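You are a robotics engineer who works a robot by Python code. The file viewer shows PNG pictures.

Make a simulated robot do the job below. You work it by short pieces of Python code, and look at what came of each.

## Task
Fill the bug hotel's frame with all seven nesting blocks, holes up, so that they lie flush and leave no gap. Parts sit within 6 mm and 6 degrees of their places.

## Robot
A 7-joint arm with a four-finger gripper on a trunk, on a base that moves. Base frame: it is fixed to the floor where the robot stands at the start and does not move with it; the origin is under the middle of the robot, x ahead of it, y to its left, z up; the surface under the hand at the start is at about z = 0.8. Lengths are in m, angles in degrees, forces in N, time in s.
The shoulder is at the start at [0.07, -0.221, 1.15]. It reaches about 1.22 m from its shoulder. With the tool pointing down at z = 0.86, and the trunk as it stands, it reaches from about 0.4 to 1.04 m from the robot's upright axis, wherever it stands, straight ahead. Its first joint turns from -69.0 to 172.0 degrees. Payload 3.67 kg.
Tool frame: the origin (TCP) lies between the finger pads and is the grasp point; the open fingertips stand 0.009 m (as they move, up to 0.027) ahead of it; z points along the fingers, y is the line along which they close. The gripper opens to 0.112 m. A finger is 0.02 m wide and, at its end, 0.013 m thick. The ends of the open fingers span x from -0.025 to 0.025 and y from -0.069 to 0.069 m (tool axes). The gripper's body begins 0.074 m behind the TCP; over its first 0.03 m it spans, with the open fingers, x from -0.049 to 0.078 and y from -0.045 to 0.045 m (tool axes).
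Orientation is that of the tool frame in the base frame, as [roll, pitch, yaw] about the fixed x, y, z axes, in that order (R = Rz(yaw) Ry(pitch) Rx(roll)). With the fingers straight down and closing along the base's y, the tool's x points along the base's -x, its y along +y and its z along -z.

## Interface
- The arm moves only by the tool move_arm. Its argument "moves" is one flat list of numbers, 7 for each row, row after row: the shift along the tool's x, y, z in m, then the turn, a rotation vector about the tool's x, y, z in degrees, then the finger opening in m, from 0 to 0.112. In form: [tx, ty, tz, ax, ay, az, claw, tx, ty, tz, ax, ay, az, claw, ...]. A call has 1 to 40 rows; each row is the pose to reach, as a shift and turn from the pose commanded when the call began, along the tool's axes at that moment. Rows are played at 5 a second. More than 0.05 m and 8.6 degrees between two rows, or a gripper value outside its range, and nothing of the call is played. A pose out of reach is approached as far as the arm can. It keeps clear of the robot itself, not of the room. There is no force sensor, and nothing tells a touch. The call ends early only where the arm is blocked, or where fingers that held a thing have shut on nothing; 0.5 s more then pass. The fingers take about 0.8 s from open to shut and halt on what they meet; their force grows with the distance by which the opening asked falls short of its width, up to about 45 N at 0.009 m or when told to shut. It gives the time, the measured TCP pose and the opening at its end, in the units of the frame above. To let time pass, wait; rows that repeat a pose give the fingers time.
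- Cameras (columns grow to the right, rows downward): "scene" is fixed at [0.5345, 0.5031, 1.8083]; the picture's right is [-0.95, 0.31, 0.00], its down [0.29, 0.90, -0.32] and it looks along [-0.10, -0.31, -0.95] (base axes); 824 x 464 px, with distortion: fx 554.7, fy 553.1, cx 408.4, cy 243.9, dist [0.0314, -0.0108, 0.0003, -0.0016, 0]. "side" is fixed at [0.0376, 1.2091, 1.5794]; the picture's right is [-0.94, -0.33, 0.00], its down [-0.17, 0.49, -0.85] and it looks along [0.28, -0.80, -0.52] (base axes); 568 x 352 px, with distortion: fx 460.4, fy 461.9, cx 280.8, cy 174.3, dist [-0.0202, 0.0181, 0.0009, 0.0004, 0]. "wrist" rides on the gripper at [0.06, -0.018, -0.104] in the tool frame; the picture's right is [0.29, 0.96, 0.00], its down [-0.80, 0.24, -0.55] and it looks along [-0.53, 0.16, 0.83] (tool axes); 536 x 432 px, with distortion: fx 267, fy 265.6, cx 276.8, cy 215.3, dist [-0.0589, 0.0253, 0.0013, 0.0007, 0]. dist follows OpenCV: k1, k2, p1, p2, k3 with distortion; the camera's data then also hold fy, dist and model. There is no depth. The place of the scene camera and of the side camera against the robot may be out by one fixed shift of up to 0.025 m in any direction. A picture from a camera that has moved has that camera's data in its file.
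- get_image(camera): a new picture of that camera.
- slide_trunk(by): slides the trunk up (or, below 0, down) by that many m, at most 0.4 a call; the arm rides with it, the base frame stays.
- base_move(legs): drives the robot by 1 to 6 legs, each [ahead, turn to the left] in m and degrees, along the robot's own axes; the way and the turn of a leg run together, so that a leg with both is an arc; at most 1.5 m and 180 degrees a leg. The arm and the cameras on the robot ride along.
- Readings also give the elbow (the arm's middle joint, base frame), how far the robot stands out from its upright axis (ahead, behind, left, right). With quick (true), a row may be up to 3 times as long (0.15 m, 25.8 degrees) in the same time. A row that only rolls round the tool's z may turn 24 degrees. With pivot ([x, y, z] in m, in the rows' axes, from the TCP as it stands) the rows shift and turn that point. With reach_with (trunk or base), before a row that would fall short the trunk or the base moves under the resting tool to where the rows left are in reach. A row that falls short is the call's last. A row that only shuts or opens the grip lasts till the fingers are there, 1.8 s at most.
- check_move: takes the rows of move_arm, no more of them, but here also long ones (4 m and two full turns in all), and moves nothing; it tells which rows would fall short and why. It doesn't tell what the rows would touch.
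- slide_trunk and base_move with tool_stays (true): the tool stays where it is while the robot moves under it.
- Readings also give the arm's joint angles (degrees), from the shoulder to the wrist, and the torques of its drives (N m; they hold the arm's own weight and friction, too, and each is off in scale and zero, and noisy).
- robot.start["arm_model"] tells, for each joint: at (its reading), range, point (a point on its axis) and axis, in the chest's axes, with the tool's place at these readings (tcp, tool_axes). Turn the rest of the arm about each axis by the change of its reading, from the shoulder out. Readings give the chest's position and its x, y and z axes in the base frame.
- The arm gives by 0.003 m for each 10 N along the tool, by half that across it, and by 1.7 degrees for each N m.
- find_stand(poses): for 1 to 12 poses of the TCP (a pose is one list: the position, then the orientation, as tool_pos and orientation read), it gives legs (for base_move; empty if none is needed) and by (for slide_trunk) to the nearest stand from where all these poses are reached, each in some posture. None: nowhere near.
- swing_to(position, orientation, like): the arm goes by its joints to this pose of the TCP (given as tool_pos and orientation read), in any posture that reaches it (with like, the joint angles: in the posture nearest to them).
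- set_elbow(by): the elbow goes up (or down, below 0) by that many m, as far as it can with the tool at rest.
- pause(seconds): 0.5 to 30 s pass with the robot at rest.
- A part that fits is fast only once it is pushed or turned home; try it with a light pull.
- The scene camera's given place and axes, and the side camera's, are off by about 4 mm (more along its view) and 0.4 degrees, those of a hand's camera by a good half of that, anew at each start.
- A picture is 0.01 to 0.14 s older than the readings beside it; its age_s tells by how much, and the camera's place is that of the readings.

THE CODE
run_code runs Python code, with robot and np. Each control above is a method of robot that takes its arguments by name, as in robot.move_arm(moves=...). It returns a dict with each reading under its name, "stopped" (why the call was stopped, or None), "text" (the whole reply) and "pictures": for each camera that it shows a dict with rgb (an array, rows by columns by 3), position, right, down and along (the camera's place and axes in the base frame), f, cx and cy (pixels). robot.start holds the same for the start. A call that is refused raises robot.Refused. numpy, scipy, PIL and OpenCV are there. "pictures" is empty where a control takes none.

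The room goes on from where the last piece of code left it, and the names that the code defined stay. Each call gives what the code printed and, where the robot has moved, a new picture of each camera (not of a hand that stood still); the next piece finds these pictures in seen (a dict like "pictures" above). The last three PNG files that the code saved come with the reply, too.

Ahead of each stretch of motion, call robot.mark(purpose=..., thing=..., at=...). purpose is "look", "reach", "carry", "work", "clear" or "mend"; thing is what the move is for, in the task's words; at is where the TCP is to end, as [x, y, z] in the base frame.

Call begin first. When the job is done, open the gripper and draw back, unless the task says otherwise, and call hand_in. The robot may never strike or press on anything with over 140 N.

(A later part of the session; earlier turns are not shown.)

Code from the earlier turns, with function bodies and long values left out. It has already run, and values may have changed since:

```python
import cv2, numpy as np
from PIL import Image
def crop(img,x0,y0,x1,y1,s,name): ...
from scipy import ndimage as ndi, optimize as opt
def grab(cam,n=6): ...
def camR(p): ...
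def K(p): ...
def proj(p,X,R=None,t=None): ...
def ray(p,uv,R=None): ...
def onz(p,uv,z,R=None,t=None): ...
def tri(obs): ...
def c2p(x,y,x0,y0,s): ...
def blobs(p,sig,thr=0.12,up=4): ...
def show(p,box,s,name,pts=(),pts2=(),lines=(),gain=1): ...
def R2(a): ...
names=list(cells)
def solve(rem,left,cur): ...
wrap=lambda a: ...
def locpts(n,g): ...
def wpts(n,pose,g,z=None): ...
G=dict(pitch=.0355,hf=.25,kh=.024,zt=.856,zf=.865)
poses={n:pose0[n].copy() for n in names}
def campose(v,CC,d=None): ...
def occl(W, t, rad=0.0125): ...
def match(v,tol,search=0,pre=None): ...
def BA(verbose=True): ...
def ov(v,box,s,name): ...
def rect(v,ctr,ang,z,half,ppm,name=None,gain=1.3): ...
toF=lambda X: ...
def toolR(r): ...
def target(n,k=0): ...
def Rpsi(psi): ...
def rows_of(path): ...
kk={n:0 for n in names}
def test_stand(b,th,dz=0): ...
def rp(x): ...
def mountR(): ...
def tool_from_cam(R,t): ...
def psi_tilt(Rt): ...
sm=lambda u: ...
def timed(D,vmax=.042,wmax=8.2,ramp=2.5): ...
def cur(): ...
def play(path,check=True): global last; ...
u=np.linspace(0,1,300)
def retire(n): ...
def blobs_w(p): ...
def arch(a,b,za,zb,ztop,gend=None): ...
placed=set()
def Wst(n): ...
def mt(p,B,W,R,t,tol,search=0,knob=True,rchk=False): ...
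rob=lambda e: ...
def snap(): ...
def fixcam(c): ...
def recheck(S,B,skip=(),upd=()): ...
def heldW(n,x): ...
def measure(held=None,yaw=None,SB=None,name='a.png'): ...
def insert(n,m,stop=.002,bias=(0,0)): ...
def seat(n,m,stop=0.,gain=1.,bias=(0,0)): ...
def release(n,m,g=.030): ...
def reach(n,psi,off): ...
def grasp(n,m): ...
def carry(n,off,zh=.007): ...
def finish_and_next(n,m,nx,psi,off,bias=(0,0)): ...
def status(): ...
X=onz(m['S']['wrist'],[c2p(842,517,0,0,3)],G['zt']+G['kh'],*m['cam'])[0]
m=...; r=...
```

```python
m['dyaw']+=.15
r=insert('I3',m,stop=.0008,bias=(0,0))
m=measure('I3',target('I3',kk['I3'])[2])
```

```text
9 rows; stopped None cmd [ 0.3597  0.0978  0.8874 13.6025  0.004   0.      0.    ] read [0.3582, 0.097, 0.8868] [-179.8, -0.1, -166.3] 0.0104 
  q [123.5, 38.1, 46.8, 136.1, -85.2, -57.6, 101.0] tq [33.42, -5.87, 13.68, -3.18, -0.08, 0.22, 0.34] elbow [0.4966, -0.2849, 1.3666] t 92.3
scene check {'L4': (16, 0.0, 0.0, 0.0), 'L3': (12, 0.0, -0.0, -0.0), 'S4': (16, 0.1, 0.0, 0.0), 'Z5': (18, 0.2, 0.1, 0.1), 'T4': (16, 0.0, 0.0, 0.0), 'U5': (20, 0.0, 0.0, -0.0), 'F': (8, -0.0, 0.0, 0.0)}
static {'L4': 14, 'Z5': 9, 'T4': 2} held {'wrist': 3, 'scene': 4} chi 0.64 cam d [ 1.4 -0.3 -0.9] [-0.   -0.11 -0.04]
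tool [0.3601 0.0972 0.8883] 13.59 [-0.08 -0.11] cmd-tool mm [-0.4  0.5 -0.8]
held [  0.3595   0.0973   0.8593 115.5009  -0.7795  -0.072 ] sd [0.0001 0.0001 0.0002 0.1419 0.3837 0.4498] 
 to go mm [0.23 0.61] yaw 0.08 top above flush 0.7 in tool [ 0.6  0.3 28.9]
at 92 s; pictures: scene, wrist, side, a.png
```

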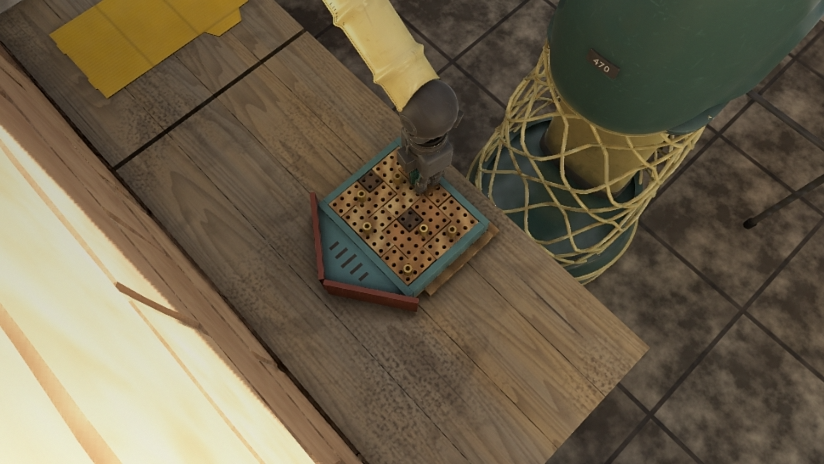

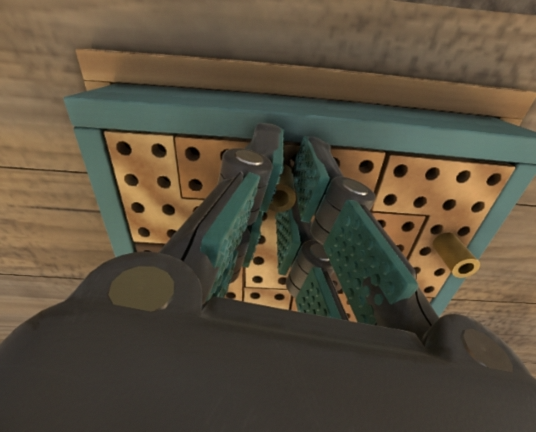

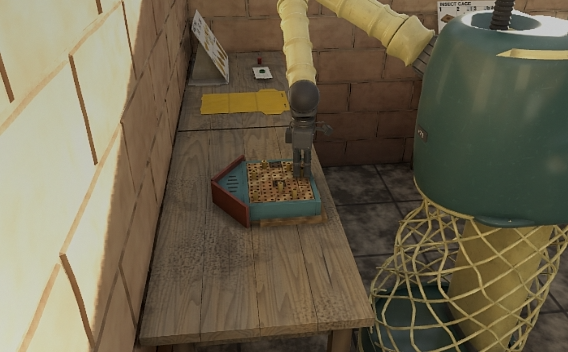

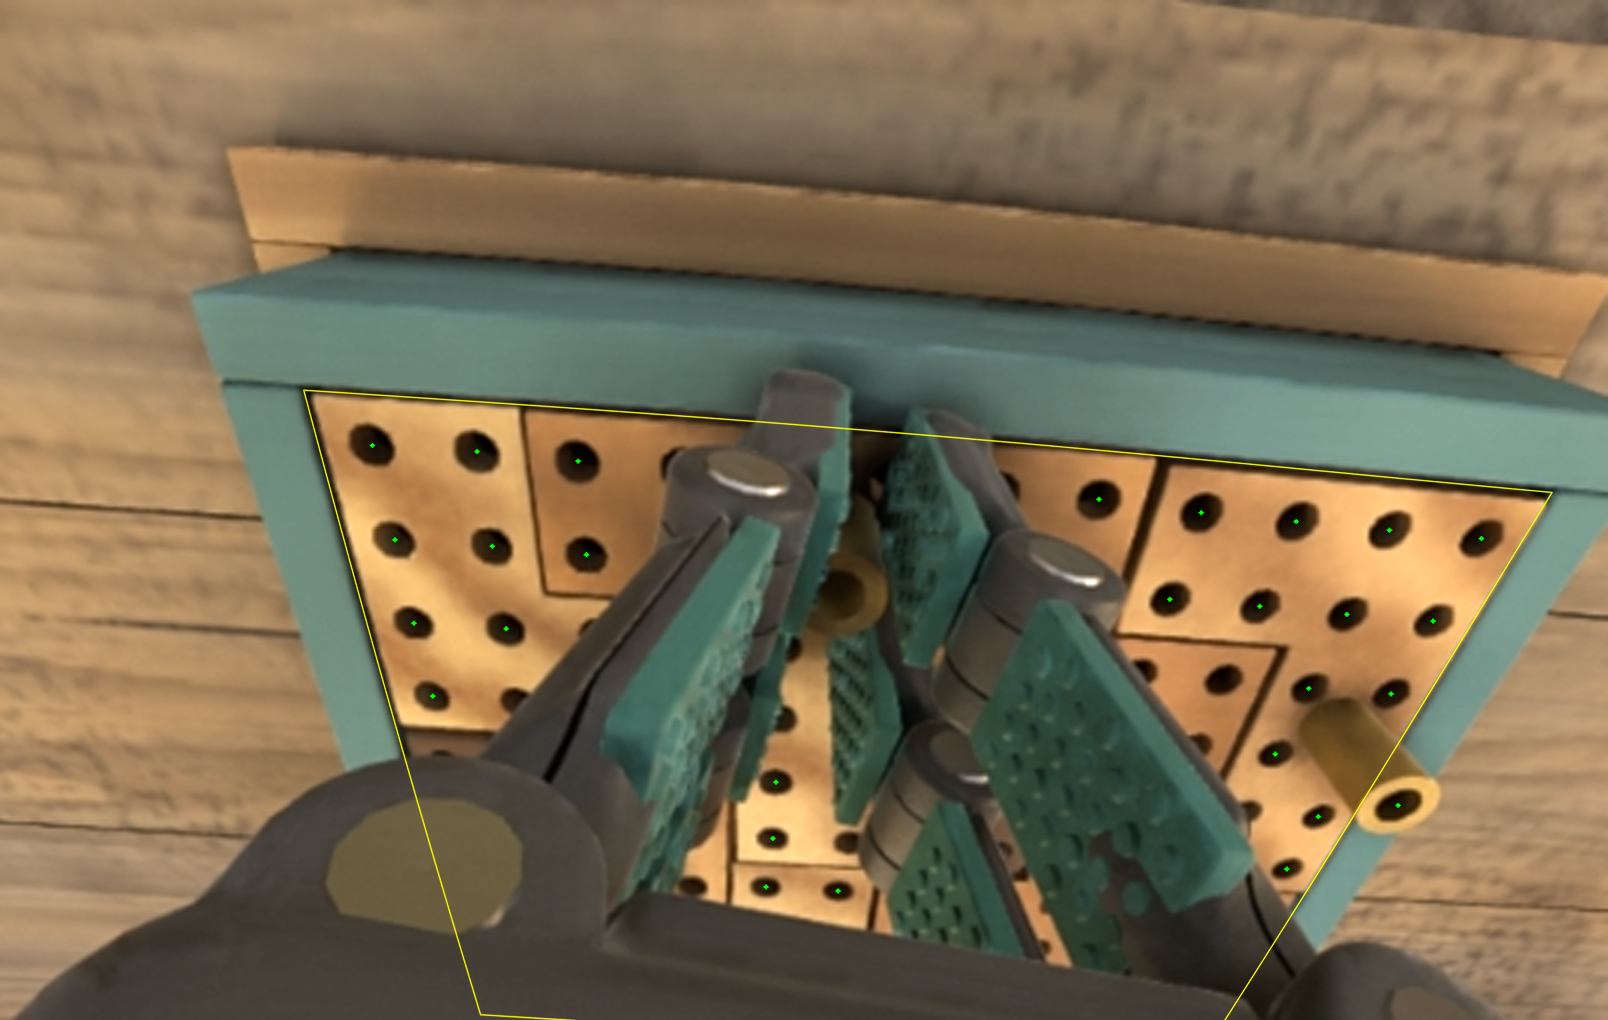

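```python
release('I3',m,g=.028)
a=cur(); b=a.copy(); b[2]=1.06; b[4]=.112
D=a+(b-a)*np.c_[u,u,u,u,sm((u-.25)/.65),u,u]
robot.mark(purpose='clear',thing="bug hotel's frame",at=[float(x) for x in b[:3]])
r=play(timed(D,vmax=lambda D:np.interp(D[:,2],[.91,.95],[.02,.035])))
m=measure(name=None); S,B=m['S'],m['B']; recheck(S,B,upd=list(placed))
for n in names:
    x0=np.r_[poses[n][:2],G['zf'],poses[n][2],0,0]; ob=[]
    for c in ('wrist','scene','side'):
        Rc,tc=m['cam'] if c=='wrist' else fixcam(c)
        i,uv=mt(S[c],B[c],heldW(n,x0)[0],Rc,tc,1.2 if c=='wrist' else .6)
        if len(i): ob.append((c,Rc,tc,i,uv))
    s=opt.least_squares(lambda x:np.concatenate([rob((proj(S[c],heldW(n,x)[0][i],Rc,tc)-uv).ravel()/.15) for c,Rc,tc,i,uv in ob]),x0,x_scale='jac')
    e=target(n,kk[n]); print(n,[len(o[3]) for o in ob],'dx,dy,dz mm',np.round((s.x[:3]-np.r_[e[:2],G['zf']])*1000,1),'yaw',round(wrap(s.x[3]-e[2]),2),'tilt',np.round(s.x[4:],2))
im,_=rect(dict(cam='scene',p=S['scene']),poses['F'],poses['F'][2]-90,G['zf'],(.15,.15),3200,gain=1.4); Image.fromarray(im).save('a.png')
```

```text
1 rows; stopped None cmd [ 0.3597  0.0978  0.8874 13.6025  0.028   0.      0.    ] read [0.3585, 0.0967, 0.8867] [-179.8, -0.1, -166.3] 0.028 
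  q [123.5, 38.1, 46.8, 136.1, -85.2, -57.6, 101.0] tq [33.6, -5.47, 13.32, -3.18, -0.14, 0.12, 0.35] elbow [0.498, -0.2865, 1.3625] t 92.8
9 rows; stopped None cmd [ 0.3597  0.0978  1.06   13.6025  0.112   0.      0.    ] read [0.3595, 0.0995, 1.0598] [179.9, 0.0, -166.4] 0.1117 
  q [137.1, 42.7, 56.7, 133.8, -63.7, -69.9, 90.8] tq [29.52, -9.06, 13.7, -8.79, 0.08, 0.21, 0.27] elbow [0.439, -0.3506, 1.4296] t 95.0
scene check {'I3': (12, 0.4, -0.4, 0.2), 'L4': (16, 0.0, 0.0, 0.0), 'L3': (12, 0.0, -0.0, -0.0), 'S4': (16, 0.0, 0.0, -0.0), 'Z5': (20, 0.1, 0.0, 0.0), 'T4': (16, 0.0, 0.0, 0.0), 'U5': (20, 0.0, 0.0, 0.0), 'F': (8, -0.0, 0.0, 0.0)}
static {'I3': 11, 'L4': 15, 'L3': 11, 'S4': 15, 'Z5': 19, 'T4': 15, 'U5': 20, 'F': 7} held {} chi 0.73 cam d [ 0.6 -1.4 -1.6] [-0.05 -0.09 -0.15]
tool [0.3599 0.0998 1.0614] 13.5 [ 0.12 -0.2 ] cmd-tool mm [-0.2 -2.1 -1.4]
scene check {'I3': (12, 0.4, -0.4, 0.2), 'L4': (16, 0.0, 0.0, 0.0), 'L3': (12, 0.0, -0.0, -0.0), 'S4': (16, 0.0, 0.0, -0.0), 'Z5': (20, 0.1, 0.0, 0.0), 'T4': (16, 0.0, 0.0, 0.0), 'U5': (20, 0.0, 0.0, 0.0), 'F': (8, -0.0, 0.0, 0.0)}
I3 [11, 12, 7] dx,dy,dz mm [ 0.  -0.5  0.1] yaw -0.04 tilt [ 0.06 -0.15]
L4 [15, 16, 14] dx,dy,dz mm [ 0.4  1.2 -0. ] yaw -0.27 tilt [0.09 0.15]
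L3 [12, 12, 7] dx,dy,dz mm [ 0.7 -0.7 -0.1] yaw 0.16 tilt [0.07 0.01]
S4 [15, 16, 8] dx,dy,dz mm [ 0.3 -0.2 -0.1] yaw -0.27 tilt [ 0.04 -0.15]
Z5 [19, 20, 13] dx,dy,dz mm [-0.5  0.3 -0.1] yaw 0.13 tilt [-0.04 -0.05]
T4 [15, 16, 11] dx,dy,dz mm [-0.7 -1.   0.1] yaw -0.1 tilt [-0.08  0.04]
U5 [20, 20, 15] dx,dy,dz mm [ 0.2  0.2 -0.1] yaw -0.01 tilt [-0.19  0.07]
at 95 s; pictures: scene, wrist, side, a.png
```

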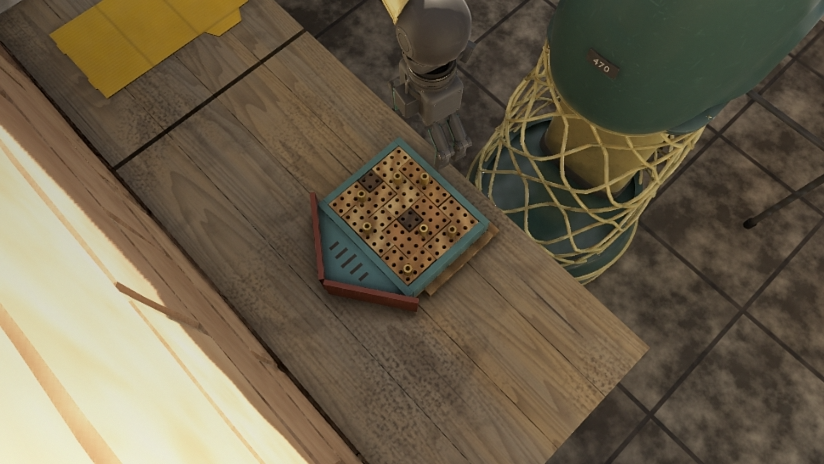

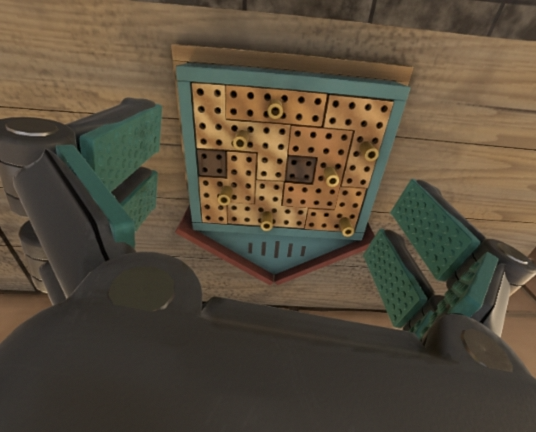

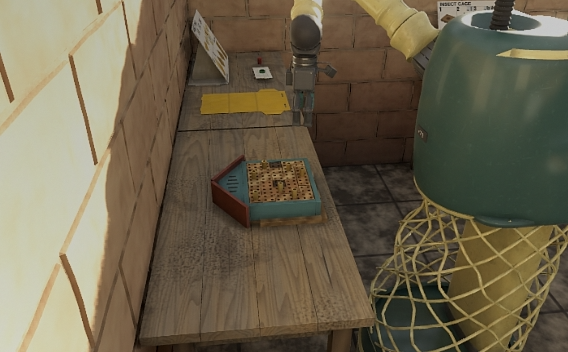

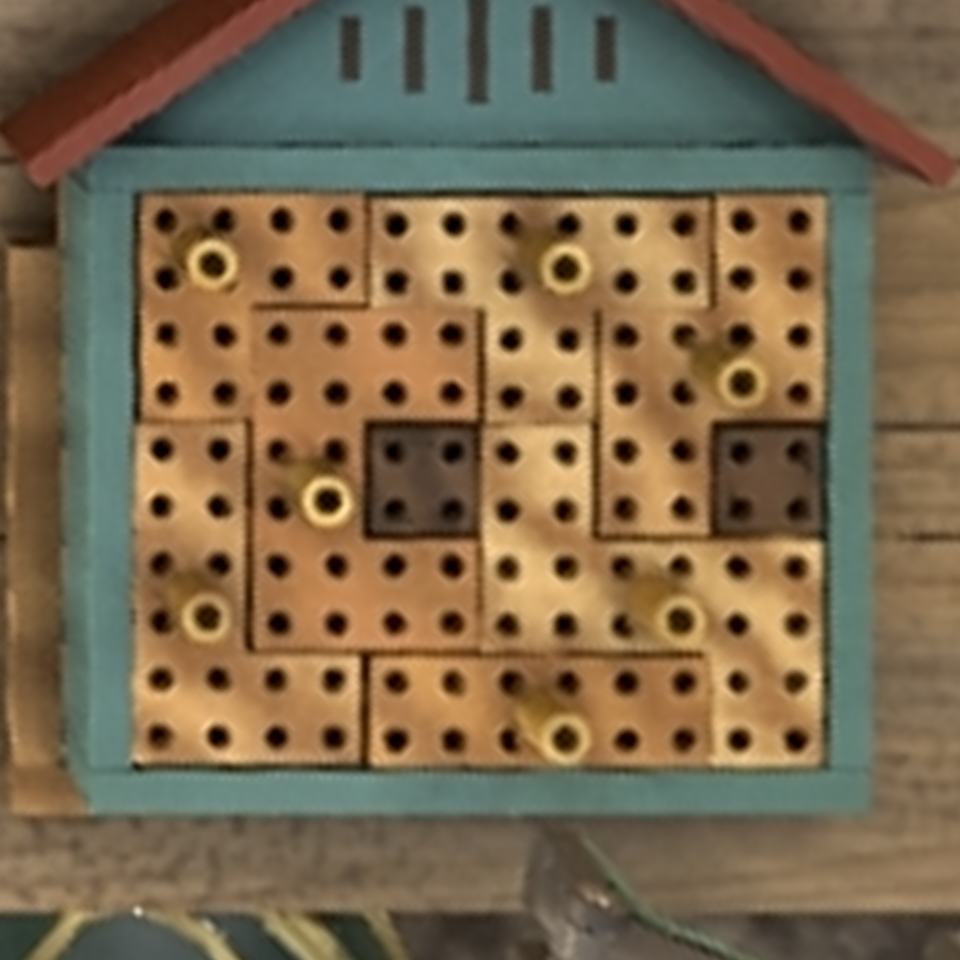

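Request:
hand_in()

```text
Handed in.
```

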